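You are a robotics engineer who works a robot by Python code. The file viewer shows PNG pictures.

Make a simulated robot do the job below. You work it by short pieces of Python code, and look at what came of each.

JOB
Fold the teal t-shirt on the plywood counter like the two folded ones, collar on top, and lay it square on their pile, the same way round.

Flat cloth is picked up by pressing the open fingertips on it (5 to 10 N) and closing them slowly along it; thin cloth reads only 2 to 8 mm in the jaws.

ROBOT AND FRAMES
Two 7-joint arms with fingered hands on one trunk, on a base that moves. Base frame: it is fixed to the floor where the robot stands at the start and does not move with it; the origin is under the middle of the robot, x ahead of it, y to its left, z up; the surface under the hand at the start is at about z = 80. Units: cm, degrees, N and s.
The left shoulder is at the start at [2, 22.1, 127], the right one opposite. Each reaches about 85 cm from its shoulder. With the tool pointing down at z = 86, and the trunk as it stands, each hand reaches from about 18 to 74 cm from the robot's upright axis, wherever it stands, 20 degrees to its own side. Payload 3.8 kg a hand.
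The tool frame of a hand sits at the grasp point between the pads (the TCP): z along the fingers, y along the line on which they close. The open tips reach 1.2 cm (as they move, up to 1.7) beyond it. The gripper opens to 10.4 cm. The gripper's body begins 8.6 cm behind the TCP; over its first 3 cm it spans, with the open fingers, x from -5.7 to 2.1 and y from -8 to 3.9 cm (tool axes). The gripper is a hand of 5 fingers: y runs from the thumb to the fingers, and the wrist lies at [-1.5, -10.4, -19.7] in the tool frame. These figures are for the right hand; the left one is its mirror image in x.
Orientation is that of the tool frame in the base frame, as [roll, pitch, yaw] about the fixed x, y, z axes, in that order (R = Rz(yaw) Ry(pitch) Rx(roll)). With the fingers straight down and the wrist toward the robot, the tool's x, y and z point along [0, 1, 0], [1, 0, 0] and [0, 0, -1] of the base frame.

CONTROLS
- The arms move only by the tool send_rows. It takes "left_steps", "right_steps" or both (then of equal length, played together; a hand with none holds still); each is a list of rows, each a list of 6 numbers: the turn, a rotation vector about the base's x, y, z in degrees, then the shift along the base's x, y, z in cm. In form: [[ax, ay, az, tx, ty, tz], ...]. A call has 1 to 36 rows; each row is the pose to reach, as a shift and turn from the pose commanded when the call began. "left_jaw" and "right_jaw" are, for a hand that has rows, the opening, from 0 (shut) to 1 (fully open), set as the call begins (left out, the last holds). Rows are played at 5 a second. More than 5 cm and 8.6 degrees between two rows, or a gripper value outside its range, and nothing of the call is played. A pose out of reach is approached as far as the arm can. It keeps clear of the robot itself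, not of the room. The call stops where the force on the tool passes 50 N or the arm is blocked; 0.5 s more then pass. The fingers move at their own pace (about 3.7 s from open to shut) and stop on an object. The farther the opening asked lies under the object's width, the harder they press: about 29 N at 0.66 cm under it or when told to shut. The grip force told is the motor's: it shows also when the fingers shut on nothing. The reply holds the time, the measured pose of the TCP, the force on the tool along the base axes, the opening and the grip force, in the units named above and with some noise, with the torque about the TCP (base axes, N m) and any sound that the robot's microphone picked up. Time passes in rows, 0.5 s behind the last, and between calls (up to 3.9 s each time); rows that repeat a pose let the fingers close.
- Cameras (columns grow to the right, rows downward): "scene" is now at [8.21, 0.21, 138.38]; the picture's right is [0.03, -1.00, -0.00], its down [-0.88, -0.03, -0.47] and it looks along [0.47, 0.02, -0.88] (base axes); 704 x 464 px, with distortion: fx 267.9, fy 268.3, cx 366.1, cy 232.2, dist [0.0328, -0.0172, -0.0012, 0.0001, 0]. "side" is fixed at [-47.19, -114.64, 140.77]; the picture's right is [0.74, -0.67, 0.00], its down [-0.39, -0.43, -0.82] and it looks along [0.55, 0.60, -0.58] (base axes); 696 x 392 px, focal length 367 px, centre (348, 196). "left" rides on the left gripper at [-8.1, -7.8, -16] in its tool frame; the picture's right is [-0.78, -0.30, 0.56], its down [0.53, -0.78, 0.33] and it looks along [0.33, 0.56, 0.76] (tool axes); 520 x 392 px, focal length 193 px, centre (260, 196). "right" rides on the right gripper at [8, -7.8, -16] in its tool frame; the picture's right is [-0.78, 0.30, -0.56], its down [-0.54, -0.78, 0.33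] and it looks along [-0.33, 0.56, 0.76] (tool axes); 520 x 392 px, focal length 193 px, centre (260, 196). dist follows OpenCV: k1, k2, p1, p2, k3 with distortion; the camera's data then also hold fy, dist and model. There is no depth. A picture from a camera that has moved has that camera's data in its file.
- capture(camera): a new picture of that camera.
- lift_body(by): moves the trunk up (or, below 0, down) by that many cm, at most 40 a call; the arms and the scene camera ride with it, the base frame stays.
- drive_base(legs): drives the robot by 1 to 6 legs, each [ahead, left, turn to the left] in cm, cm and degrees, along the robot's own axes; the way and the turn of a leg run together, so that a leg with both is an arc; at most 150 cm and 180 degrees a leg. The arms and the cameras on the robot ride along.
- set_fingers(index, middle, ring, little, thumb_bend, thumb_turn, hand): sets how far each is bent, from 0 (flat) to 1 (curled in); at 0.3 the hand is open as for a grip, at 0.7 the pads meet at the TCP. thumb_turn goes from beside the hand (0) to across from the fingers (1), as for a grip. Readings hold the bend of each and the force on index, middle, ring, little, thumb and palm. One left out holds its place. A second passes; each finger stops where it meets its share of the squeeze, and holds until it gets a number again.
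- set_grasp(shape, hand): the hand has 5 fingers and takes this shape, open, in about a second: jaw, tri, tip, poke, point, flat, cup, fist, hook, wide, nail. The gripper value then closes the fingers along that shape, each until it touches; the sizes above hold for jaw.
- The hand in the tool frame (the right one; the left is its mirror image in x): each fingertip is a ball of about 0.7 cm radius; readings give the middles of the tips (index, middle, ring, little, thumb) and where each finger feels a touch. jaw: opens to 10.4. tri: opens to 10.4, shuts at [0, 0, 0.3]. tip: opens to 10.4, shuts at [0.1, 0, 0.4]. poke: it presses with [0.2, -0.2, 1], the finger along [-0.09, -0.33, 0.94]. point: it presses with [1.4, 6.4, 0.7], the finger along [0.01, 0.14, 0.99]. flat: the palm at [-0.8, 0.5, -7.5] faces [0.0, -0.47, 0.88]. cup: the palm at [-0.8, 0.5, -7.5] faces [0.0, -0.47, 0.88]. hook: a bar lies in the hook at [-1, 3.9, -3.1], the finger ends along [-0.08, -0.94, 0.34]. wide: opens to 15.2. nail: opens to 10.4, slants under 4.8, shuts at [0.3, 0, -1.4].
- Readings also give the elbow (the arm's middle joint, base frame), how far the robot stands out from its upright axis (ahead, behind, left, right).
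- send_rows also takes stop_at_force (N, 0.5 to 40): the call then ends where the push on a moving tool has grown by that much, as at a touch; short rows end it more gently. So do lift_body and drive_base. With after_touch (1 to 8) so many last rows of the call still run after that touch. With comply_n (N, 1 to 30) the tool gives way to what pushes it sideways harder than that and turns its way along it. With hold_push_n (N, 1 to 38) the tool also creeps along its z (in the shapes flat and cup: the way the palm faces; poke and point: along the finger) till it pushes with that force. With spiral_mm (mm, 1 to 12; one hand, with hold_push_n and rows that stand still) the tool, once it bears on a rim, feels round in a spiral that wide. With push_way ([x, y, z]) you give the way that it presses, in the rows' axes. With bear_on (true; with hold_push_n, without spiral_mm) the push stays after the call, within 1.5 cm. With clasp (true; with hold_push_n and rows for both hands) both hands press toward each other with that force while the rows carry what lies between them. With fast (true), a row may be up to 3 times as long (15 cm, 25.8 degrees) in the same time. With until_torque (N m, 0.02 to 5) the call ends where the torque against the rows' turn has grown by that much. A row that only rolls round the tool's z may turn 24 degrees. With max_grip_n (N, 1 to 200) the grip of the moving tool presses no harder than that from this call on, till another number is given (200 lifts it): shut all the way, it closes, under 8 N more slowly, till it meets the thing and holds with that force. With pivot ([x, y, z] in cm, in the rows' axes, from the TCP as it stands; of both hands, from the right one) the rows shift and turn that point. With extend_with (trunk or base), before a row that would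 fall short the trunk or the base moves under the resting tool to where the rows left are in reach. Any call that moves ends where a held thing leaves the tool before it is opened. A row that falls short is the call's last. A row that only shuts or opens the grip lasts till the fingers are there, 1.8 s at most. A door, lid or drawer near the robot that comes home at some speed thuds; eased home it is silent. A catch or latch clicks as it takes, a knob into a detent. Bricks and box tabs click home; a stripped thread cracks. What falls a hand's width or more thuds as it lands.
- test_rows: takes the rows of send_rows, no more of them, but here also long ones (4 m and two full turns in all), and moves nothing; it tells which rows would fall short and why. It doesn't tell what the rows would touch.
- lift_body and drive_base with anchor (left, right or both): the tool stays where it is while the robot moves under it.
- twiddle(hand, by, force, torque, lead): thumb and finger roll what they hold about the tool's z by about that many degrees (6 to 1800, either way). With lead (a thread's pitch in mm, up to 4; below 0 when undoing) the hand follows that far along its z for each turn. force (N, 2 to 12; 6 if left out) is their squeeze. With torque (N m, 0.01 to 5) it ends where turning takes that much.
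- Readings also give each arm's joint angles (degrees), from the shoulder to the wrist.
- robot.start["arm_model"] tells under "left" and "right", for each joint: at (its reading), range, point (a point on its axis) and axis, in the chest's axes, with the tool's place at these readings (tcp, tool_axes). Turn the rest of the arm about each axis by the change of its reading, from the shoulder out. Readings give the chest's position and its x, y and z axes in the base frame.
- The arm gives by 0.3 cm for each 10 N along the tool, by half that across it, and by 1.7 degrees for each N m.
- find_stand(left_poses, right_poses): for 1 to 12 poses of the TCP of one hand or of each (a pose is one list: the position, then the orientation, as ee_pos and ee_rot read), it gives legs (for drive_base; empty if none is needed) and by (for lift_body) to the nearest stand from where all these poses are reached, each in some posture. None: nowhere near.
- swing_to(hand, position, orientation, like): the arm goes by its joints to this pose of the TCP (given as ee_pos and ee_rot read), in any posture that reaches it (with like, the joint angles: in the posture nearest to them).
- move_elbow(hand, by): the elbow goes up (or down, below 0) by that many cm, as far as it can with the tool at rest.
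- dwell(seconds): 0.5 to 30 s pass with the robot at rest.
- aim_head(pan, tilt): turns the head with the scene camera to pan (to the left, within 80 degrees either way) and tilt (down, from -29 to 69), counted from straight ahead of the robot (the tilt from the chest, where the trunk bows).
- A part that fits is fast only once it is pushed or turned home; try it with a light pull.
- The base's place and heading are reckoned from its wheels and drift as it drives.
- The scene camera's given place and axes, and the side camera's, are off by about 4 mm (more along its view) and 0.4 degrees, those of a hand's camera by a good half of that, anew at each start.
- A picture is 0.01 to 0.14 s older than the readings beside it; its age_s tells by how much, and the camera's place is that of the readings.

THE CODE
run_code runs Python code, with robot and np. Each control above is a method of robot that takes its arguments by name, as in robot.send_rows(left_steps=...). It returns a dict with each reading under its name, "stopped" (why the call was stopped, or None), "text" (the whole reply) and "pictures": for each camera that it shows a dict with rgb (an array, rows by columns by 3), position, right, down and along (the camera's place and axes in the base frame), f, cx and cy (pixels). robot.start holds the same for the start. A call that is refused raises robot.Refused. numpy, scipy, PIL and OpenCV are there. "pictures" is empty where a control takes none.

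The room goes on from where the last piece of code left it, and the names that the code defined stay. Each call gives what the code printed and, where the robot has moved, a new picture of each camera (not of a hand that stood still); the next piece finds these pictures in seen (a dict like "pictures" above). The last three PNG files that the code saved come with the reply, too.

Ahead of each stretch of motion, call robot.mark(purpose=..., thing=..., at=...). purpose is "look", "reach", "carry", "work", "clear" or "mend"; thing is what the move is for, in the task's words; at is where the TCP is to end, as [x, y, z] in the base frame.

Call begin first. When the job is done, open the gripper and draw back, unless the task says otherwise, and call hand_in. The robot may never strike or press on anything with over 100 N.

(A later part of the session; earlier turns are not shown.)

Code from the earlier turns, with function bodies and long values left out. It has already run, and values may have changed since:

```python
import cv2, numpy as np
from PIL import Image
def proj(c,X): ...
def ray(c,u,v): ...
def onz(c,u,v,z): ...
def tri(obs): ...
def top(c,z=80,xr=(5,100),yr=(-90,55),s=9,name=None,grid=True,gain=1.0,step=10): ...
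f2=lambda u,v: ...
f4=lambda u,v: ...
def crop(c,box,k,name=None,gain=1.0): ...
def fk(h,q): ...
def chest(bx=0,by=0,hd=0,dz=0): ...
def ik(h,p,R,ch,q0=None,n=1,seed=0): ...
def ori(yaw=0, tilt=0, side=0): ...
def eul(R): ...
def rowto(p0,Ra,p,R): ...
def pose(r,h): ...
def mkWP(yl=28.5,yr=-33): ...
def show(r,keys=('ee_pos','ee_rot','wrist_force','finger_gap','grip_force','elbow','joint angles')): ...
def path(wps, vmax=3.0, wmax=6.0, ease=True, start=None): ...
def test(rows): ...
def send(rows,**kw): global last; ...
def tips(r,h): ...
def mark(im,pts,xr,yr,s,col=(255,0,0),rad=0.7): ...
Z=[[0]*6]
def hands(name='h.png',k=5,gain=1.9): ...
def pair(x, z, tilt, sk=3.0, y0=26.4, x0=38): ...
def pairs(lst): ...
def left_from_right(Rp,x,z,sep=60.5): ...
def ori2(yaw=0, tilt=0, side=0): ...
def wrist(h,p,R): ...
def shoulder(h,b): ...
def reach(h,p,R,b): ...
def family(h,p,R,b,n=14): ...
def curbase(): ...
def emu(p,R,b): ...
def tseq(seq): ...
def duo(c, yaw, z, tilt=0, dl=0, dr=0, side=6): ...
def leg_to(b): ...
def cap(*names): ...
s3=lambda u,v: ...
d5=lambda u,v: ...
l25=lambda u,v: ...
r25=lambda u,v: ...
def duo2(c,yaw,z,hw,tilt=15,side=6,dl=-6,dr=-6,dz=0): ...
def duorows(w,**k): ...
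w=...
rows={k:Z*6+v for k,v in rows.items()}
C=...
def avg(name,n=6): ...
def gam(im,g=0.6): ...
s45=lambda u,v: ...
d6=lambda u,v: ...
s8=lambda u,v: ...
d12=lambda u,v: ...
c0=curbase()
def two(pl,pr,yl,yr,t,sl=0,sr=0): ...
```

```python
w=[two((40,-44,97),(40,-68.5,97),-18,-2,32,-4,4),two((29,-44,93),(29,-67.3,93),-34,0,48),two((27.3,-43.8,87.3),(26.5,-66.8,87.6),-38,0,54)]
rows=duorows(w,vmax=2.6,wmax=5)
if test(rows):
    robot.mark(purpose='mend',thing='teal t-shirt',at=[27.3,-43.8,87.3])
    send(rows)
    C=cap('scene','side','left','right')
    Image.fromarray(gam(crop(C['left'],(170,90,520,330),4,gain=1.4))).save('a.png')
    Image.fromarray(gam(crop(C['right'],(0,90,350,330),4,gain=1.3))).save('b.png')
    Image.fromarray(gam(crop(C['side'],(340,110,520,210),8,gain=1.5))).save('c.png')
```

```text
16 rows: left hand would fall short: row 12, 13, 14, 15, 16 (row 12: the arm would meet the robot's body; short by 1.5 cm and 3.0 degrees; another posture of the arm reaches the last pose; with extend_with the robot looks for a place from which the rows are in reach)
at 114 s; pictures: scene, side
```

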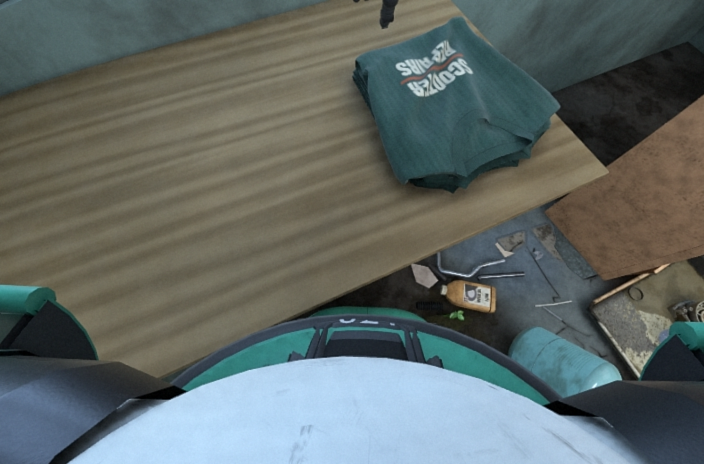

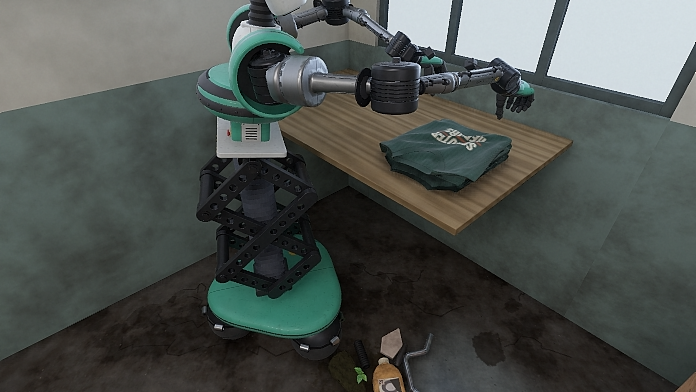

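```python
c0=curbase();B3=(c0[0]-6,c0[1],c0[2],c0[3])
seq=[two((40,-44,97),(40,-68.5,97),-18,-2,32,-4,4),two((29,-44,93),(29,-67.3,93),-34,0,48),two((27.3,-43.8,87.3),(26.5,-66.8,87.6),-38,0,54),
     two((33.3,-48.6,86),(34.7,-66.5,86.5),-38,0,54),two((42,-48.5,104),(42,-66.3,104),-30,0,40),two((60,-48.5,116),(60,-66.3,116),-20,0,30)]
if tseq([(B3,*s) for s in seq]):
    robot.mark(purpose='mend',thing='teal t-shirt',at=[27.3,-43.8,87.3])
    last=robot.drive_base(legs=[leg_to(B3)]);show(last)
    rows=duorows(seq[:3],vmax=2.6,wmax=5)
    if test(rows):
        send(rows)
        C=cap('scene','side','left','right')
        Image.fromarray(gam(crop(C['left'],(170,90,520,330),4,gain=1.4))).save('a.png')
        Image.fromarray(gam(crop(C['right'],(0,90,350,330),4,gain=1.3))).save('b.png')
        Image.fromarray(gam(crop(C['side'],(340,110,520,210),8,gain=1.5))).save('c.png')
```

```text
6 rows: every row is in reach
t 115.7 stopped: None | base [-4.4, -18.62, -26.0] out [77.0, 38.0, 35.0, 48.0] chest [-3.15, -19.36, 114.84]
  left {'ee_pos': [49.48, -45.4, 98.95], 'ee_rot': [161.8, 8.1, 84.5], 'wrist_force': [0.2, 0.0, -0.6], 'finger_gap': 3.6, 'grip_force': 0.0, 'elbow': [37.69, -8.21, 120.99], 'joint angles': [113.6, 17.1, -106.6, 97.0, 47.2, -83.3, 111.5]}
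  right {'ee_pos': [50.39, -69.36, 99.0], 'ee_rot': [161.6, -8.5, 91.0], 'wrist_force': [0.1, 0.1, 0.2], 'finger_gap': 3.4, 'grip_force': 0.1, 'elbow': [1.89, -68.0, 116.5], 'joint angles': [105.9, 46.9, -102.8, 69.4, 115.7, -31.0, -11.9]}
13 rows: every row is in reach
t 120.9 stopped: None | base [-4.37, -18.62, -26.0] out [52.0, 38.0, 34.0, 58.0] chest [-3.16, -19.38, 114.76]
  left {'ee_pos': [27.28, -43.82, 87.33], 'ee_rot': [126.1, -0.1, 51.9], 'wrist_force': [0.3, 0.0, -0.1], 'finger_gap': 3.6, 'grip_force': 0.1, 'elbow': [35.0, -15.5, 108.39], 'joint angles': [90.8, 0.5, -131.3, 119.4, -16.3, -114.5, 123.1]}
  right {'ee_pos': [26.39, -66.84, 87.65], 'ee_rot': [126.2, 0.1, 89.9], 'wrist_force': [0.2, 0.0, 0.1], 'finger_gap': 3.4, 'grip_force': 0.2, 'elbow': [-20.91, -67.81, 112.0], 'joint angles': [106.7, 91.7, -141.4, 115.0, -103.8, -39.3, 173.6]}
   ["left joints allow a turn about the tool's z of: [140.0, -90.0]", "right joints allow a turn about the tool's z of: [190.0, -240.0]"]
at 121 s; pictures: scene, right, left, side, a.png, b.png, c.png
```

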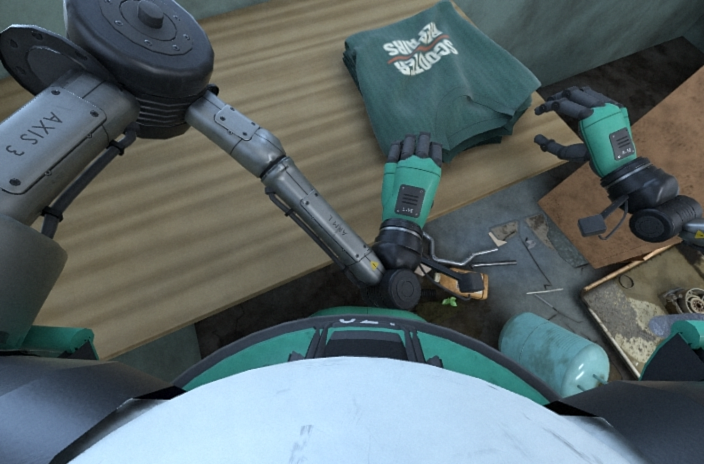

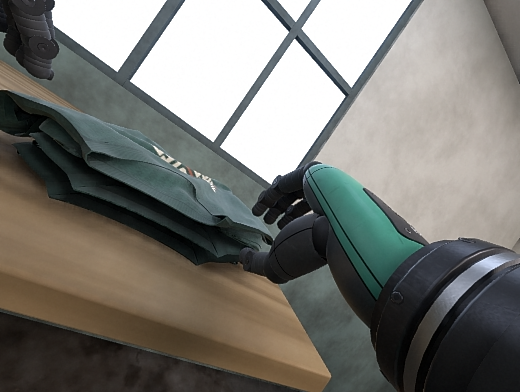

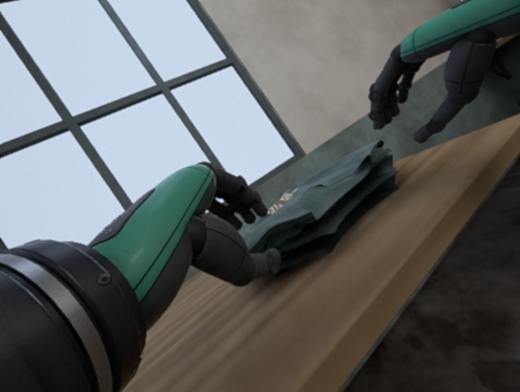

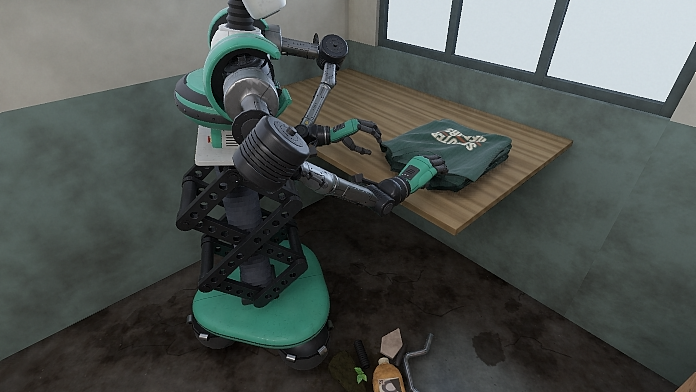

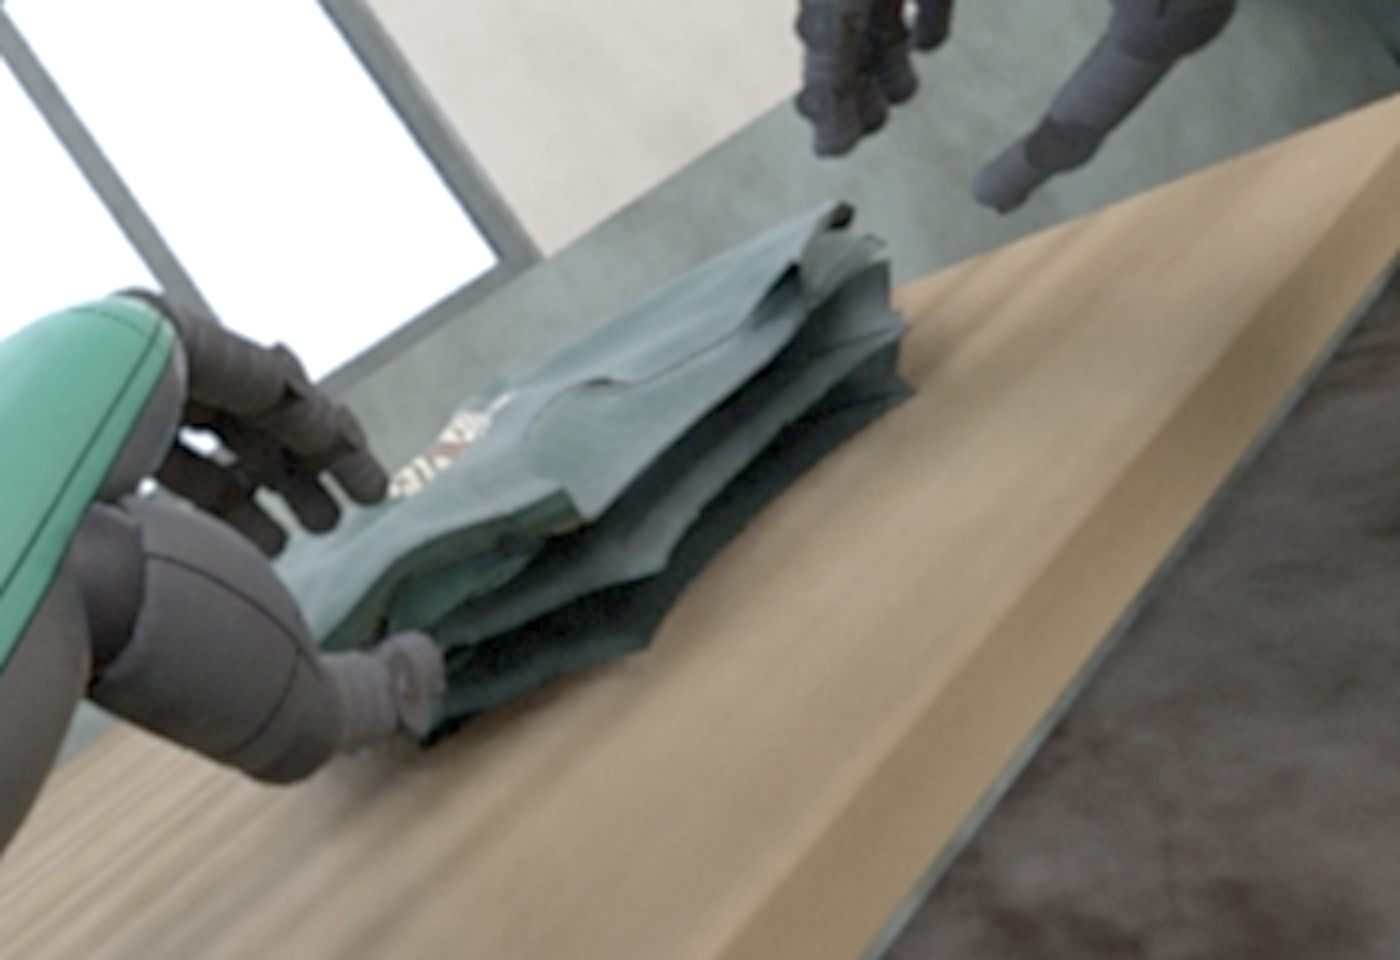

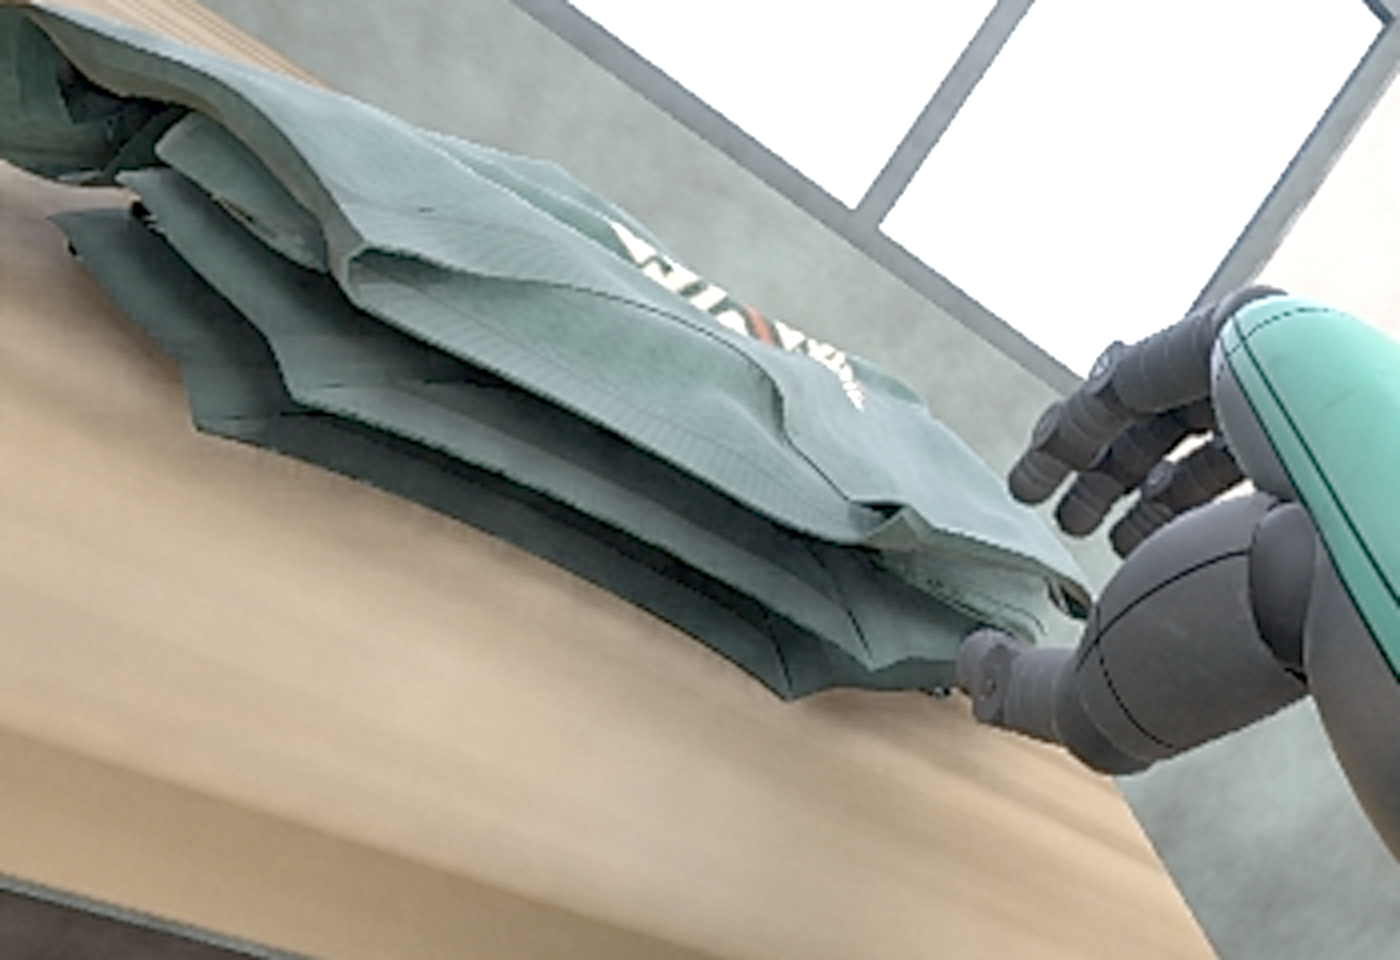

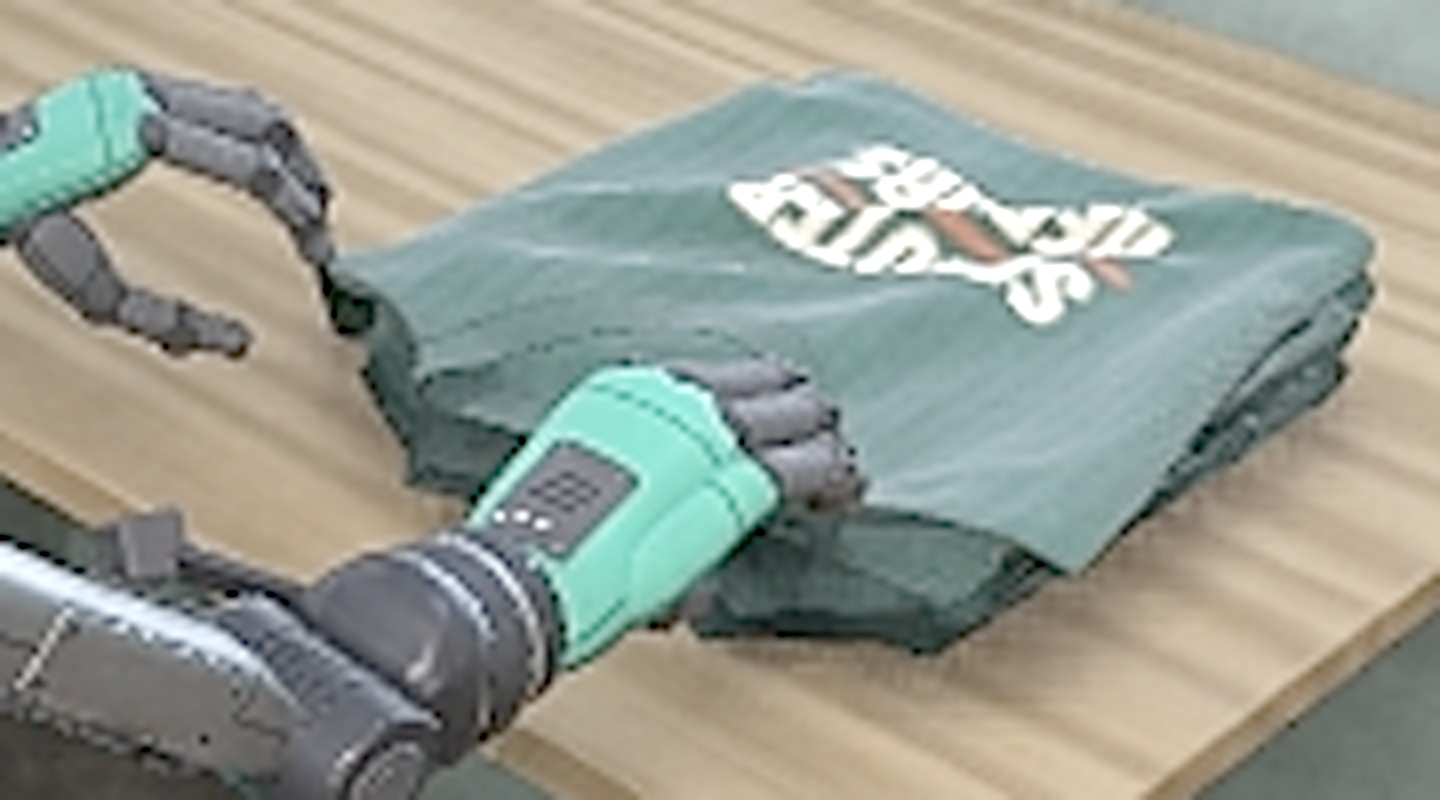

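```python
l4=lambda u,v:(C['left'],170+u/4-.375,90+v/4-.375)
r4=lambda u,v:(C['right'],u/4-.375,90+v/4-.375)
for nm,a,b in [('tipL top',(566,488),(364,250)),('tipL bot',(582,523),(352,302)),('tipR top',(798,265),(906,509)),('pile tipL',(667,568),(292,398)),('pile tipR',(908,328),(870,668)),('low tipL',(645,652),(198,430)),('low tipR',(915,393),(790,700)),('hemL',(388,606),(160,152)),('shR',(848,205),(1085,590)),('hemR',(885,245),(1040,630))]:
    print(nm,tri([l4(*a),r4(*b)]))
print(tips(last,'left').round(1));print(tips(last,'right').round(1))
# check of the told fingertips against the other hand's camera
print(proj(C['left'],tips(last,'right'))*4-[680,360]);print(proj(C['right'],tips(last,'left')))
xr=(24,50);yr=(-78,-37)
top(C['scene'],86,xr,yr,30,name='a.png',gain=1.7,step=2);
```

```text
tipL top (array([ 29.82, -50.85,  85.39]), [0.08, 0.08])
tipL bot (array([ 30.48, -50.97,  84.05]), [0.07, 0.07])
tipR top (array([ 30.6 , -64.57,  86.34]), [0.21, 0.21])
pile tipL (array([ 28.94, -51.6 ,  81.95]), [0.2, 0.2])
pile tipR (array([ 29.67, -66.12,  82.13]), [0.17, 0.17])
low tipL (array([ 30.22, -50.06,  79.88]), [0.14, 0.14])
low tipR (array([ 29.86, -64.77,  80.16]), [0.22, 0.22])
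hemL (array([ 33.56, -45.06,  84.61]), [0.47, 0.47])
shR (array([ 33.8 , -72.67,  86.49]), [0.26, 0.26])
hemR (array([ 32.61, -71.47,  84.53]), [0.42, 0.42])
[[ 28.2 -45.4  89. ]
 [ 29.4 -44.   89.1]
 [ 30.1 -42.6  89.4]
 [ 30.4 -40.8  90.2]
 [ 26.2 -43.   85. ]]
[[ 28.1 -66.3  89.4]
 [ 28.1 -67.9  89.4]
 [ 27.8 -69.7  89.6]
 [ 27.  -71.   90.5]
 [ 25.2 -66.8  85.4]]
[[828.58926925 138.62867181]
 [853.77209313 119.4873452 ]
 [888.14704072  87.90913603]
 [913.3865087   39.77254117]
 [984.71654033 184.97577916]]
[[ 24.45851099  63.1168841 ]
 [ 17.07216411  55.36015473]
 [  5.46798292  42.92011977]
 [-14.21556956  16.54100179]
 [-94.23129409  73.28481941]]
at 121 s; pictures: a.png
```

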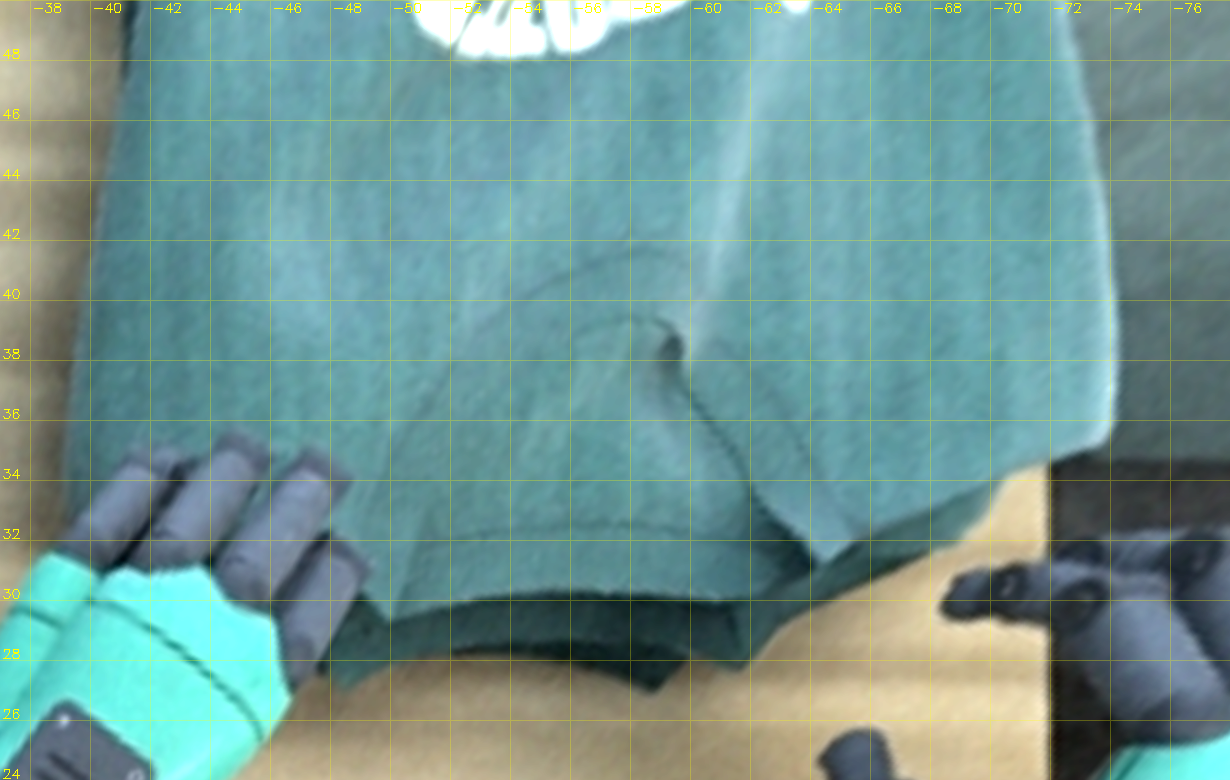

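```python
w=[two((29.5,-46.6,86.1),(29.3,-65.6,86.8),-38,0,54),two((32.3,-49.7,85.8),(33.1,-65.1,86.6),-38,0,54)]
rows=duorows(w,vmax=1.3,wmax=4)
c0=curbase()
ok=test(rows) and tseq([(c0,*w[1]),(c0,*two((36,-49.7,94),(36.5,-65.1,94),-34,0,50)),(c0,*two((45,-49.7,105),(45,-65.1,105),-28,0,42)),(c0,*two((60,-49.5,115),(60,-65,115),-20,0,30))])
if ok:
    robot.mark(purpose='mend',thing='teal t-shirt',at=[32.3,-49.7,85.8])
    send(rows)
    C=cap('left','right')
    a=gam(crop(C['left'],(200,140,400,300),4,gain=1.4));b=gam(crop(C['right'],(130,140,330,300),4,gain=1.3))
    Image.fromarray(np.hstack([a,b])).save('a.png')
    Image.fromarray(gam(crop(C['right'],(0,60,200,220),5,gain=1.3))).save('b.png')
```

```text
9 rows: every row is in reach
4 rows: every row is in reach
t 123.8 stopped: None | base [-4.38, -18.62, -26.0] out [58.0, 38.0, 34.0, 57.0] chest [-3.19, -19.38, 114.75]
  left {'ee_pos': [32.24, -49.64, 85.83], 'ee_rot': [126.0, -0.1, 51.8], 'wrist_force': [-0.5, 0.9, -0.2], 'finger_gap': 3.52, 'grip_force': 0.1, 'elbow': [34.99, -12.1, 103.3], 'joint angles': [79.4, 7.3, -119.3, 105.5, -27.1, -96.9, 113.2]}
  right {'ee_pos': [33.22, -65.09, 86.62], 'ee_rot': [126.2, 0.0, 90.2], 'wrist_force': [-1.2, -0.7, 1.5], 'finger_gap': 3.52, 'grip_force': 0.1, 'elbow': [-13.62, -69.9, 111.32], 'joint angles': [91.4, 76.6, -125.9, 109.2, -88.1, -41.9, 164.0]}
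   ["left joints allow a turn about the tool's z of: [150.0, -100.0]", "right joints allow a turn about the tool's z of: [190.0, -40.0]"]
at 124 s; pictures: scene, right, left, side, a.png, b.png
```

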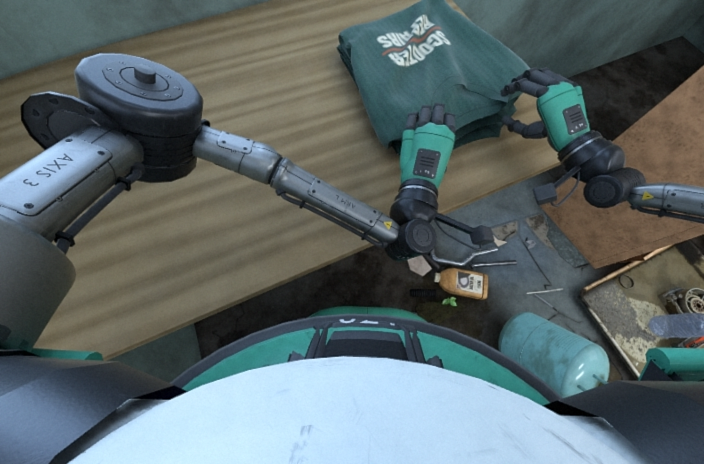

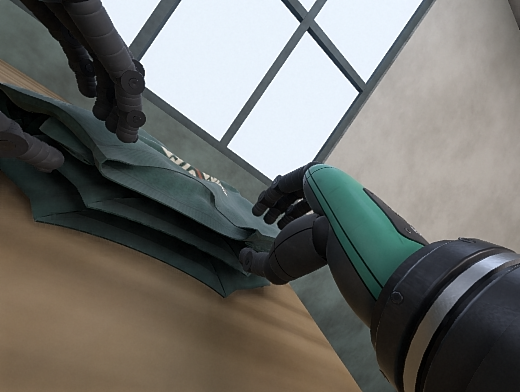

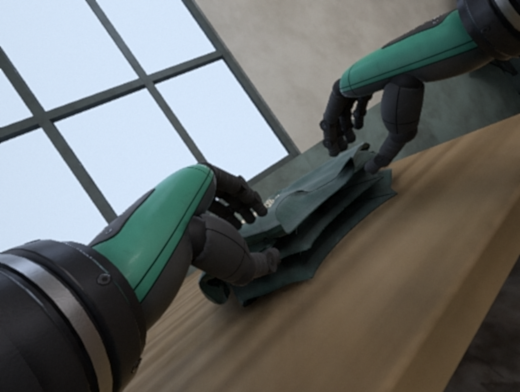

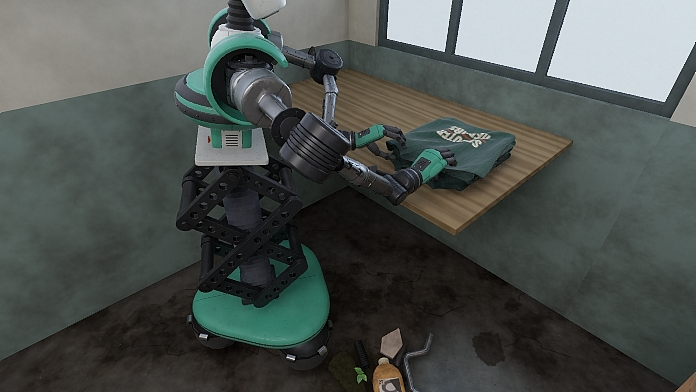

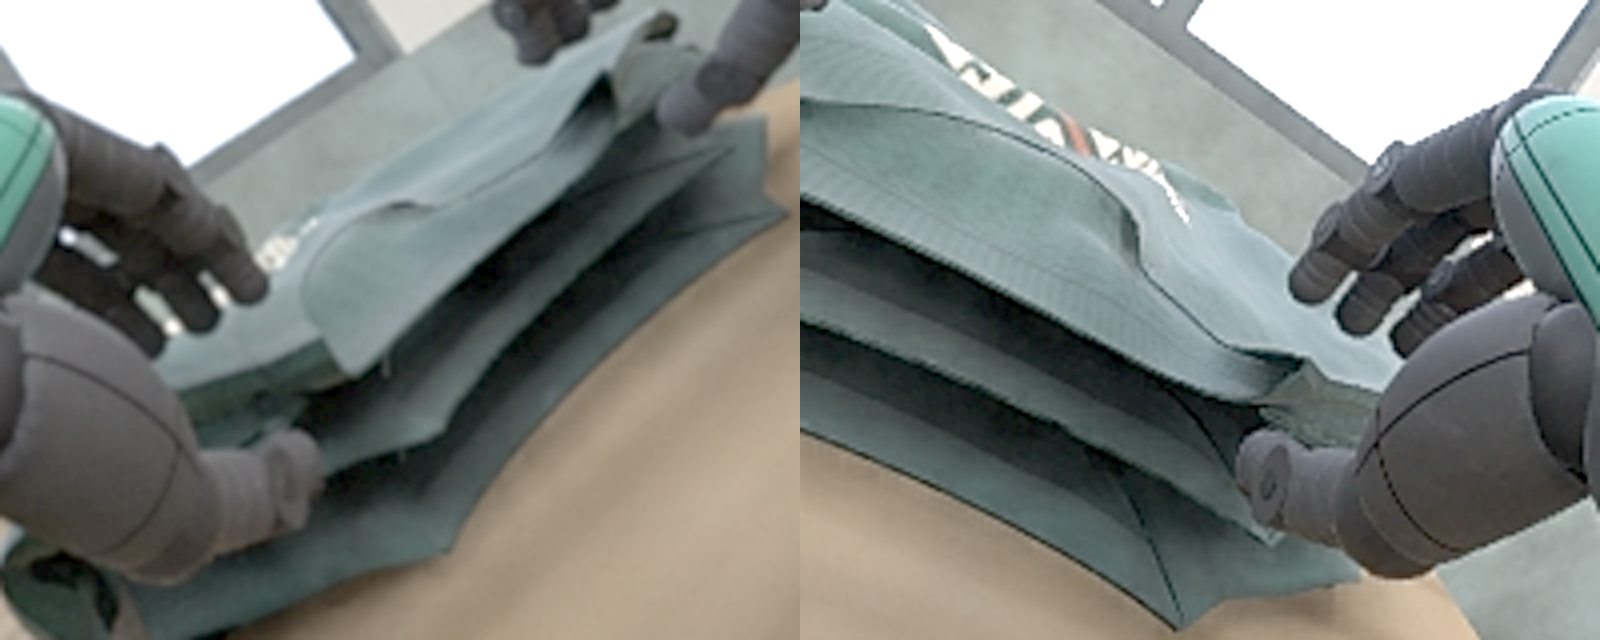

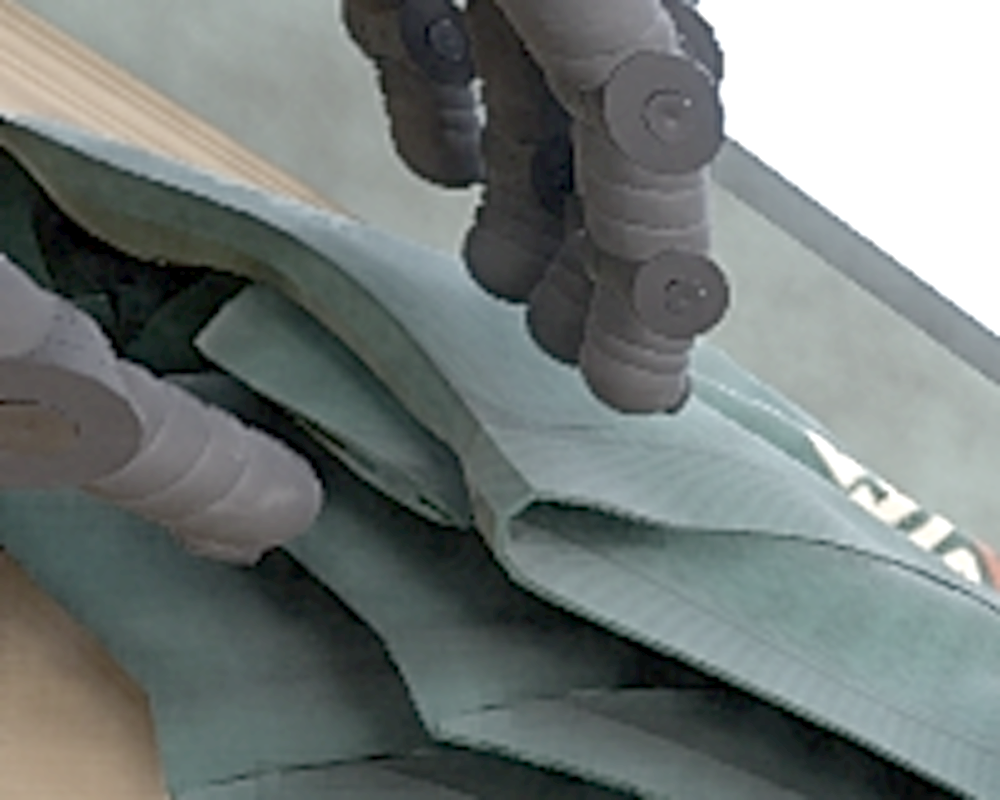

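```python
la=lambda u,v:(C['left'],200+u/4-.375,140+v/4-.375)
ra=lambda u,v:(C['right'],130+(u-800)/4-.375,140+v/4-.375)
rb=lambda u,v:(C['right'],u/5-.4,60+v/5-.4)
print('pile tipL',tri([la(442,432),rb(435,738)]))
print('low tipL',tri([la(447,550),rb(168,797)]))
print('pile tipR',tri([la(733,148),ra(1278,546)]))
print('low tipR',tri([la(787,212),ra(1180,630)]))
print('tipL top',tri([la(322,335),rb(535,497)]))
print('tipR top',tri([la(610,68),ra(1305,362)]))
print(tips(last,'left').round(1));print(tips(last,'right').round(1))
xr=(20,72);yr=(-82,-33)
a=top(seen['scene'],85,xr,yr,14,gain=1.5,step=5);b=top(seen['side'],85,xr,yr,14,gain=1.6,step=5)
Image.fromarray(np.hstack([a,b])).save('b.png')
Image.fromarray(gam(crop(seen['side'],(360,105,540,205),8,gain=1.5))).save('c.png')
```

```text
pile tipL (array([ 31.75, -52.57,  81.97]), [0.17, 0.17])
low tipL (array([ 31.13, -50.7 ,  80.05]), [0.19, 0.19])
pile tipR (array([ 32.92, -67.19,  82.17]), [0.25, 0.25])
low tipR (array([ 30.96, -65.23,  80.37]), [0.23, 0.23])
tipL top (array([ 32.5 , -51.69,  85.56]), [0.08, 0.08])
tipR top (array([ 32.75, -64.79,  86.65]), [0.17, 0.17])
[[ 33.2 -51.2  87.5]
 [ 34.4 -49.8  87.6]
 [ 35.1 -48.4  87.9]
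 [ 35.4 -46.6  88.7]
 [ 31.2 -48.9  83.6]]
[[ 35.  -64.6  88.3]
 [ 35.  -66.1  88.4]
 [ 34.6 -68.   88.6]
 [ 33.9 -69.3  89.5]
 [ 32.  -65.   84.4]]
at 124 s; pictures: b.png, c.png
```

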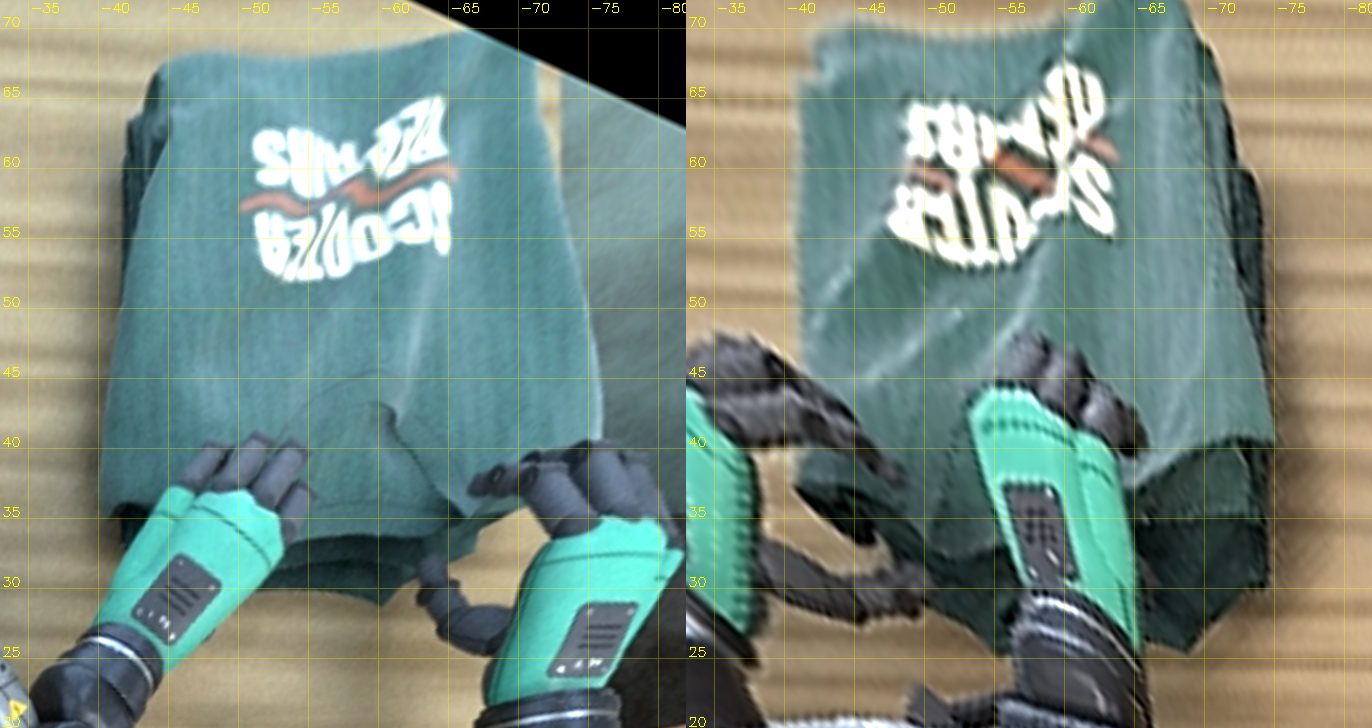

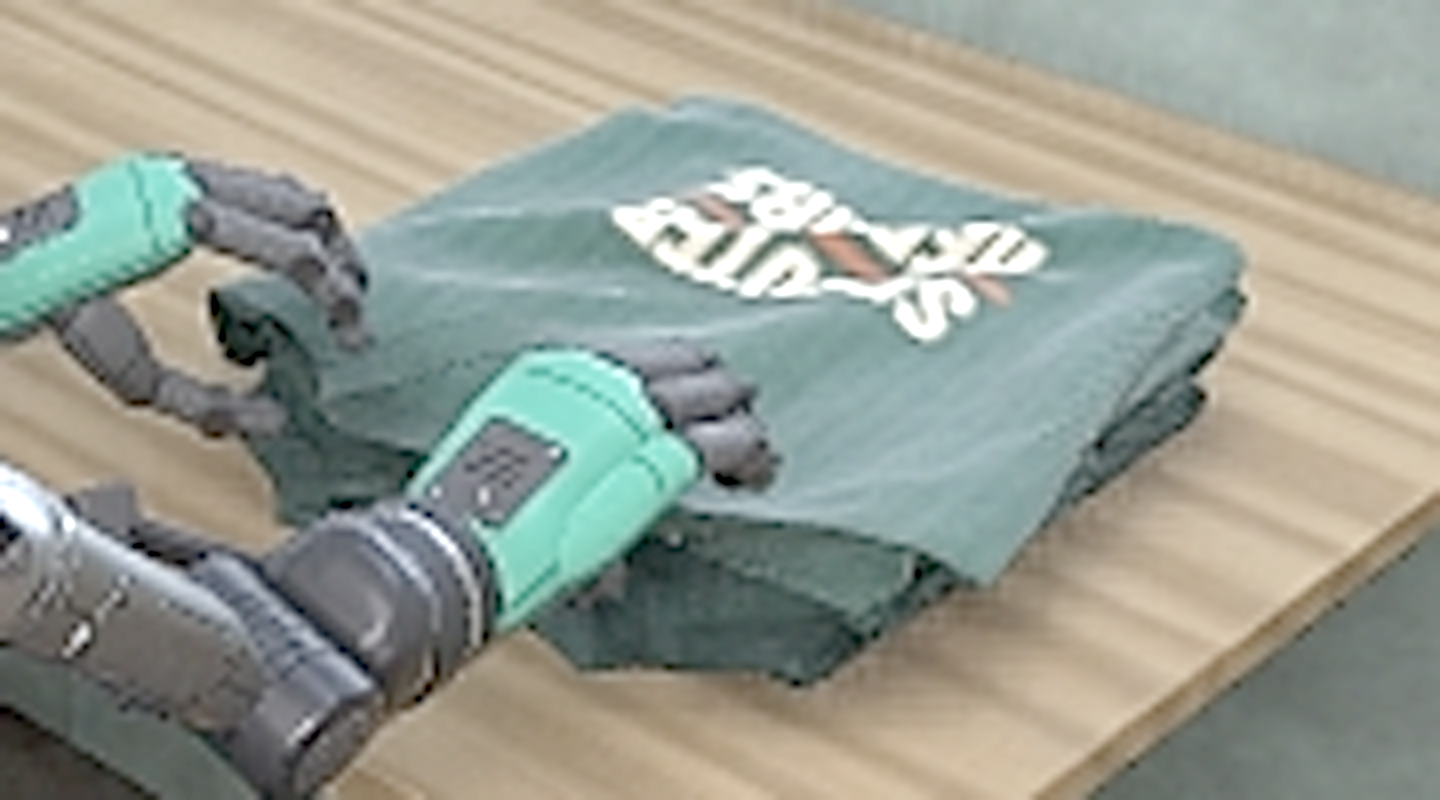

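```python
w=[two((32.0,-49.2,86.5),(32.8,-65.3,87.1),-38,0,48),two((33.3,-48.9,86.5),(33.9,-65.8,87.0),-38,0,45),two((35.5,-50.1,86.45),(35.7,-65.9,86.85),-38,0,45)]
rows=duorows(w,vmax=0.8,wmax=2)
if test(rows):
    robot.mark(purpose='mend',thing='teal t-shirt',at=[35.5,-50.1,86.5])
    send(rows,left_jaw=0.25,right_jaw=0.25)
    C=cap('left','right')
    a=gam(crop(C['left'],(200,140,400,300),4,gain=1.4));b=gam(crop(C['right'],(130,140,330,300),4,gain=1.3))
    Image.fromarray(np.hstack([a,b])).save('a.png')
    Image.fromarray(gam(crop(C['right'],(0,60,200,240),5,gain=1.3))).save('b.png')
    print(tips(last,'left').round(1));print(tips(last,'right').round(1))
    for p in [(31.75,-52.57,81.97),(32.92,-67.19,82.17)]: print((proj(C['left'],p)-[200,140])*4,(proj(C['right'],p)-[130,140])*4+[800,0],(proj(C['right'],p)-[0,60])*5)
```

```text
10 rows: every row is in reach
t 127.0 stopped: None | base [-4.37, -18.62, -26.0] out [60.0, 38.0, 34.0, 57.0] chest [-3.14, -19.38, 114.73]
  left {'ee_pos': [35.47, -50.12, 86.38], 'ee_rot': [134.8, 0.2, 52.3], 'wrist_force': [0.3, 0.3, 0.1], 'finger_gap': 2.76, 'grip_force': 0.1, 'elbow': [35.8, -8.8, 102.2], 'joint angles': [75.8, 14.3, -107.5, 107.1, -21.5, -86.3, 103.8]}
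  right {'ee_pos': [35.77, -65.91, 86.73], 'ee_rot': [134.9, -0.2, 90.2], 'wrist_force': [-0.1, -0.1, 0.3], 'finger_gap': 2.6, 'grip_force': 0.1, 'elbow': [-12.58, -69.99, 112.01], 'joint angles': [95.0, 75.1, -122.6, 108.2, -79.0, -27.7, 159.6]}
   ["left joints allow a turn about the tool's z of: [360.0, -90.0]", "right joints allow a turn about the tool's z of: [180.0, -10.0]"]
[[ 36.4 -51.6  87.5]
 [ 37.5 -50.2  87.5]
 [ 38.4 -48.9  87.9]
 [ 38.6 -47.2  88.8]
 [ 34.5 -49.3  84.7]]
[[ 37.5 -65.3  87.9]
 [ 37.5 -66.9  87.9]
 [ 37.3 -68.7  88.1]
 [ 36.5 -70.2  89.2]
 [ 34.5 -66.   85. ]]
[512.24237931 462.81268107] [469.1675814 316.6824028] [236.45947676 795.8530035 ]
[793.22532401  95.76383194] [1250.72405194  604.82375203] [1213.40506493 1156.02969003]
at 127 s; pictures: scene, right, left, side, a.png, b.png
```

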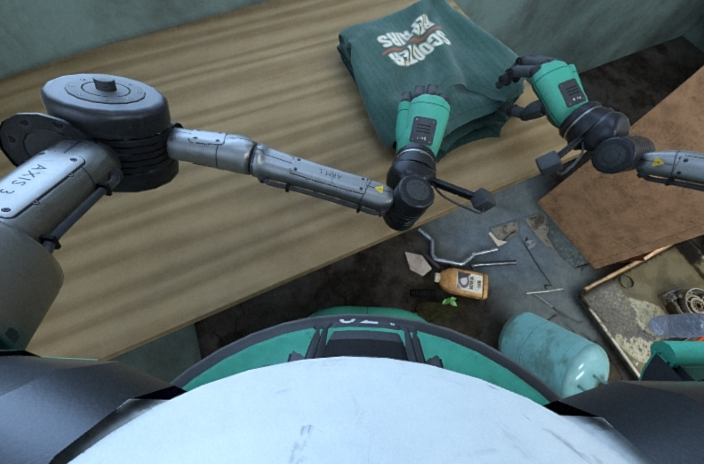

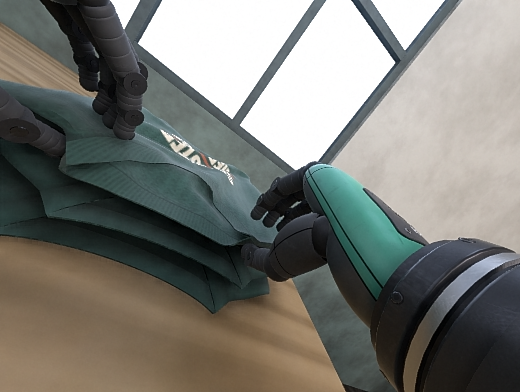

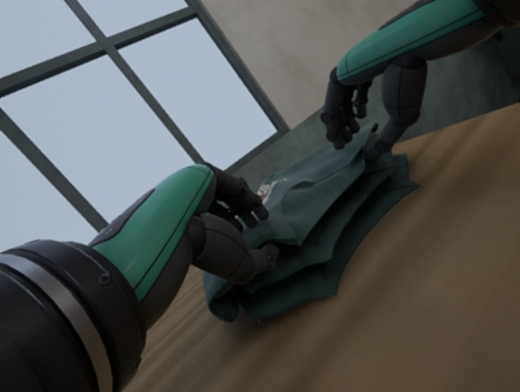

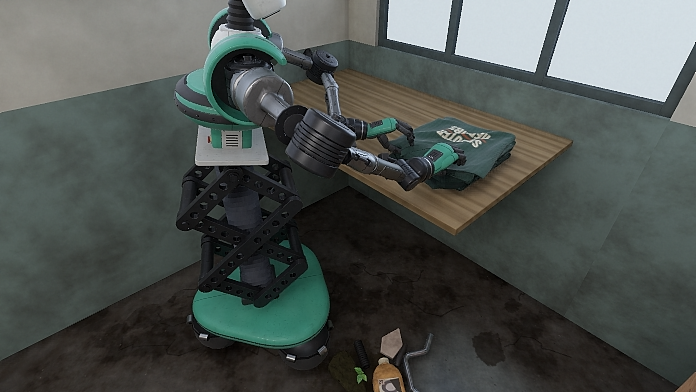

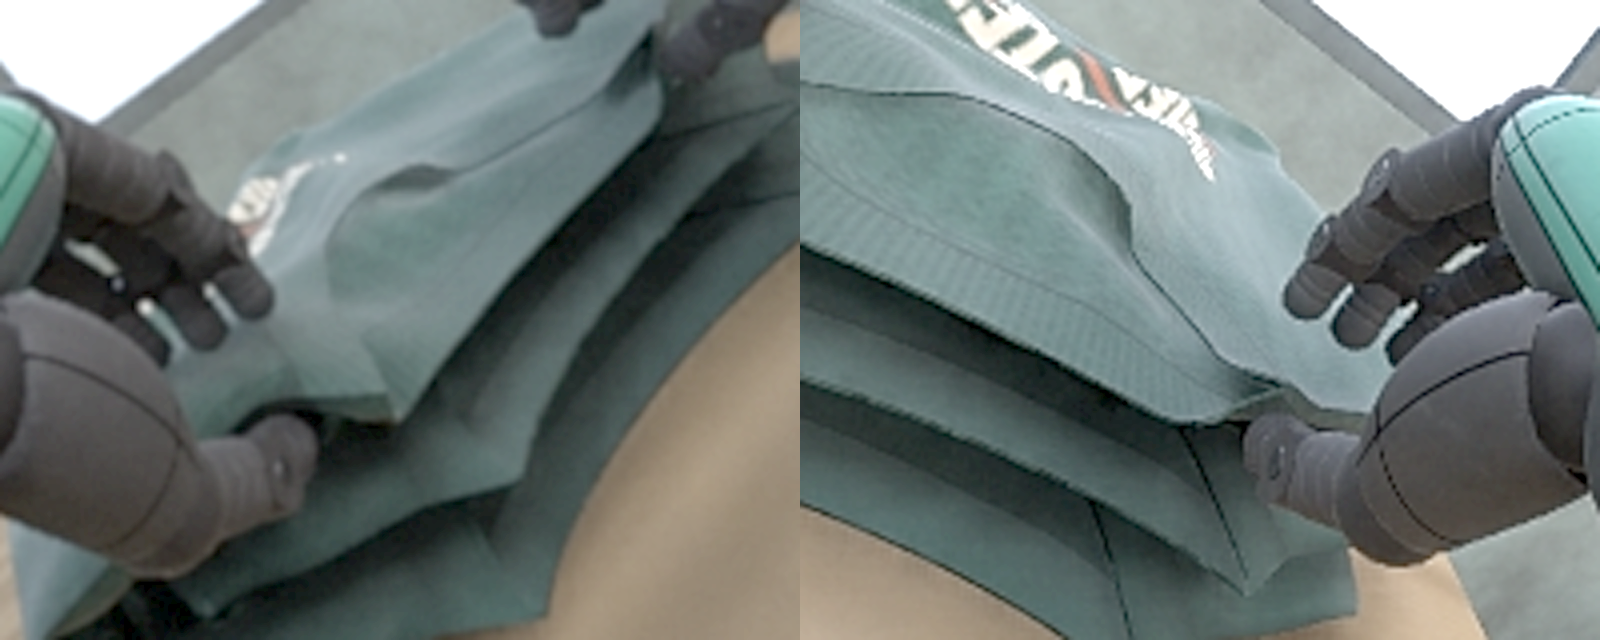

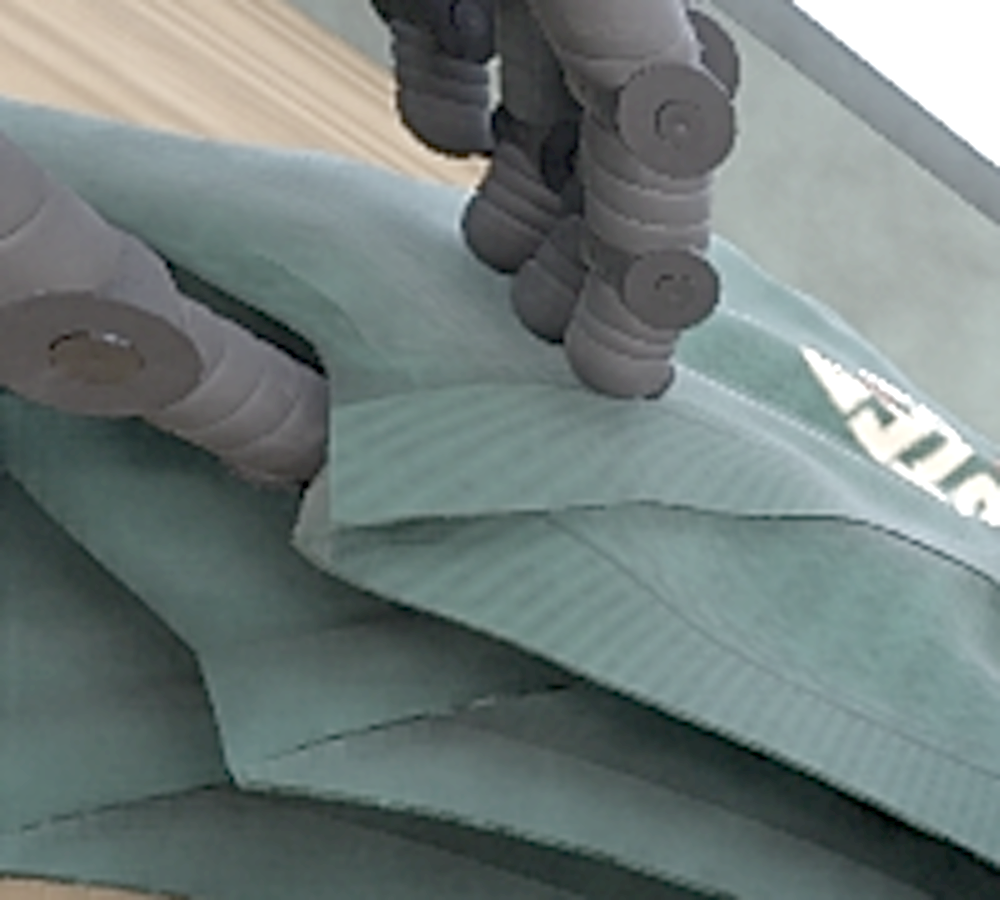

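```python
w=[two((36.0,-50.5,86.4),(36.3,-65.8,86.7),-38,0,45)]
rows=duorows(w,vmax=0.4,wmax=2,ease=False)
rows={k:v+[v[-1]]*6 for k,v in rows.items()}
robot.mark(purpose='mend',thing='teal t-shirt',at=[37,-50.3,92])
send(rows,left_jaw=0,right_jaw=0)
w=[two((37,-50.3,92),(37,-66.0,92),-36,0,45)]
send(duorows(w,vmax=1.4))
C=cap('left','right','side')
a=gam(crop(C['left'],(200,140,420,360),3.4,gain=1.4));b=gam(crop(C['right'],(90,140,310,360),3.4,gain=1.3))
Image.fromarray(np.hstack([a,b])).save('a.png')
```

```text
t 129.0 stopped: None | base [-4.37, -18.62, -26.0] out [60.0, 38.0, 34.0, 57.0] chest [-3.16, -19.37, 114.78]
  left {'ee_pos': [35.99, -50.52, 86.43], 'ee_rot': [134.8, 0.1, 51.7], 'wrist_force': [0.6, -0.3, 1.1], 'finger_gap': 0.0, 'grip_force': 29.5, 'elbow': [36.0, -8.9, 102.79], 'joint angles': [77.0, 14.1, -108.0, 106.1, -20.7, -84.9, 104.6]}
  right {'ee_pos': [36.26, -65.75, 86.7], 'ee_rot': [135.1, 0.3, 89.6], 'wrist_force': [-0.1, 0.2, 0.2], 'finger_gap': 0.0, 'grip_force': 28.6, 'elbow': [-11.99, -70.09, 112.01], 'joint angles': [94.8, 74.0, -122.3, 108.0, -75.9, -28.0, 156.6]}
   ["left joints allow a turn about the tool's z of: [360.0, -100.0]", "right joints allow a turn about the tool's z of: [180.0, -10.0]"]
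t 130.9 stopped: None | base [-4.37, -18.62, -26.0] out [60.0, 38.0, 34.0, 57.0] chest [-3.15, -19.38, 114.79]
  left {'ee_pos': [37.01, -50.28, 91.97], 'ee_rot': [135.3, -0.4, 53.9], 'wrist_force': [0.5, 0.1, -0.7], 'finger_gap': 0.0, 'grip_force': 29.2, 'elbow': [36.91, -8.6, 105.1], 'joint angles': [81.2, 15.6, -102.4, 111.2, -13.9, -87.8, 98.6]}
  right {'ee_pos': [37.06, -65.98, 91.99], 'ee_rot': [135.0, -0.2, 90.1], 'wrist_force': [0.0, -0.2, 0.1], 'finger_gap': 0.0, 'grip_force': 28.8, 'elbow': [-13.78, -69.88, 113.01], 'joint angles': [99.6, 77.9, -118.3, 111.9, -69.5, -19.7, 152.0]}
   ["left joints allow a turn about the tool's z of: [360.0, -80.0]", "right joints allow a turn about the tool's z of: [170.0, 0.0]"]
at 131 s; pictures: scene, right, left, side, a.png
```

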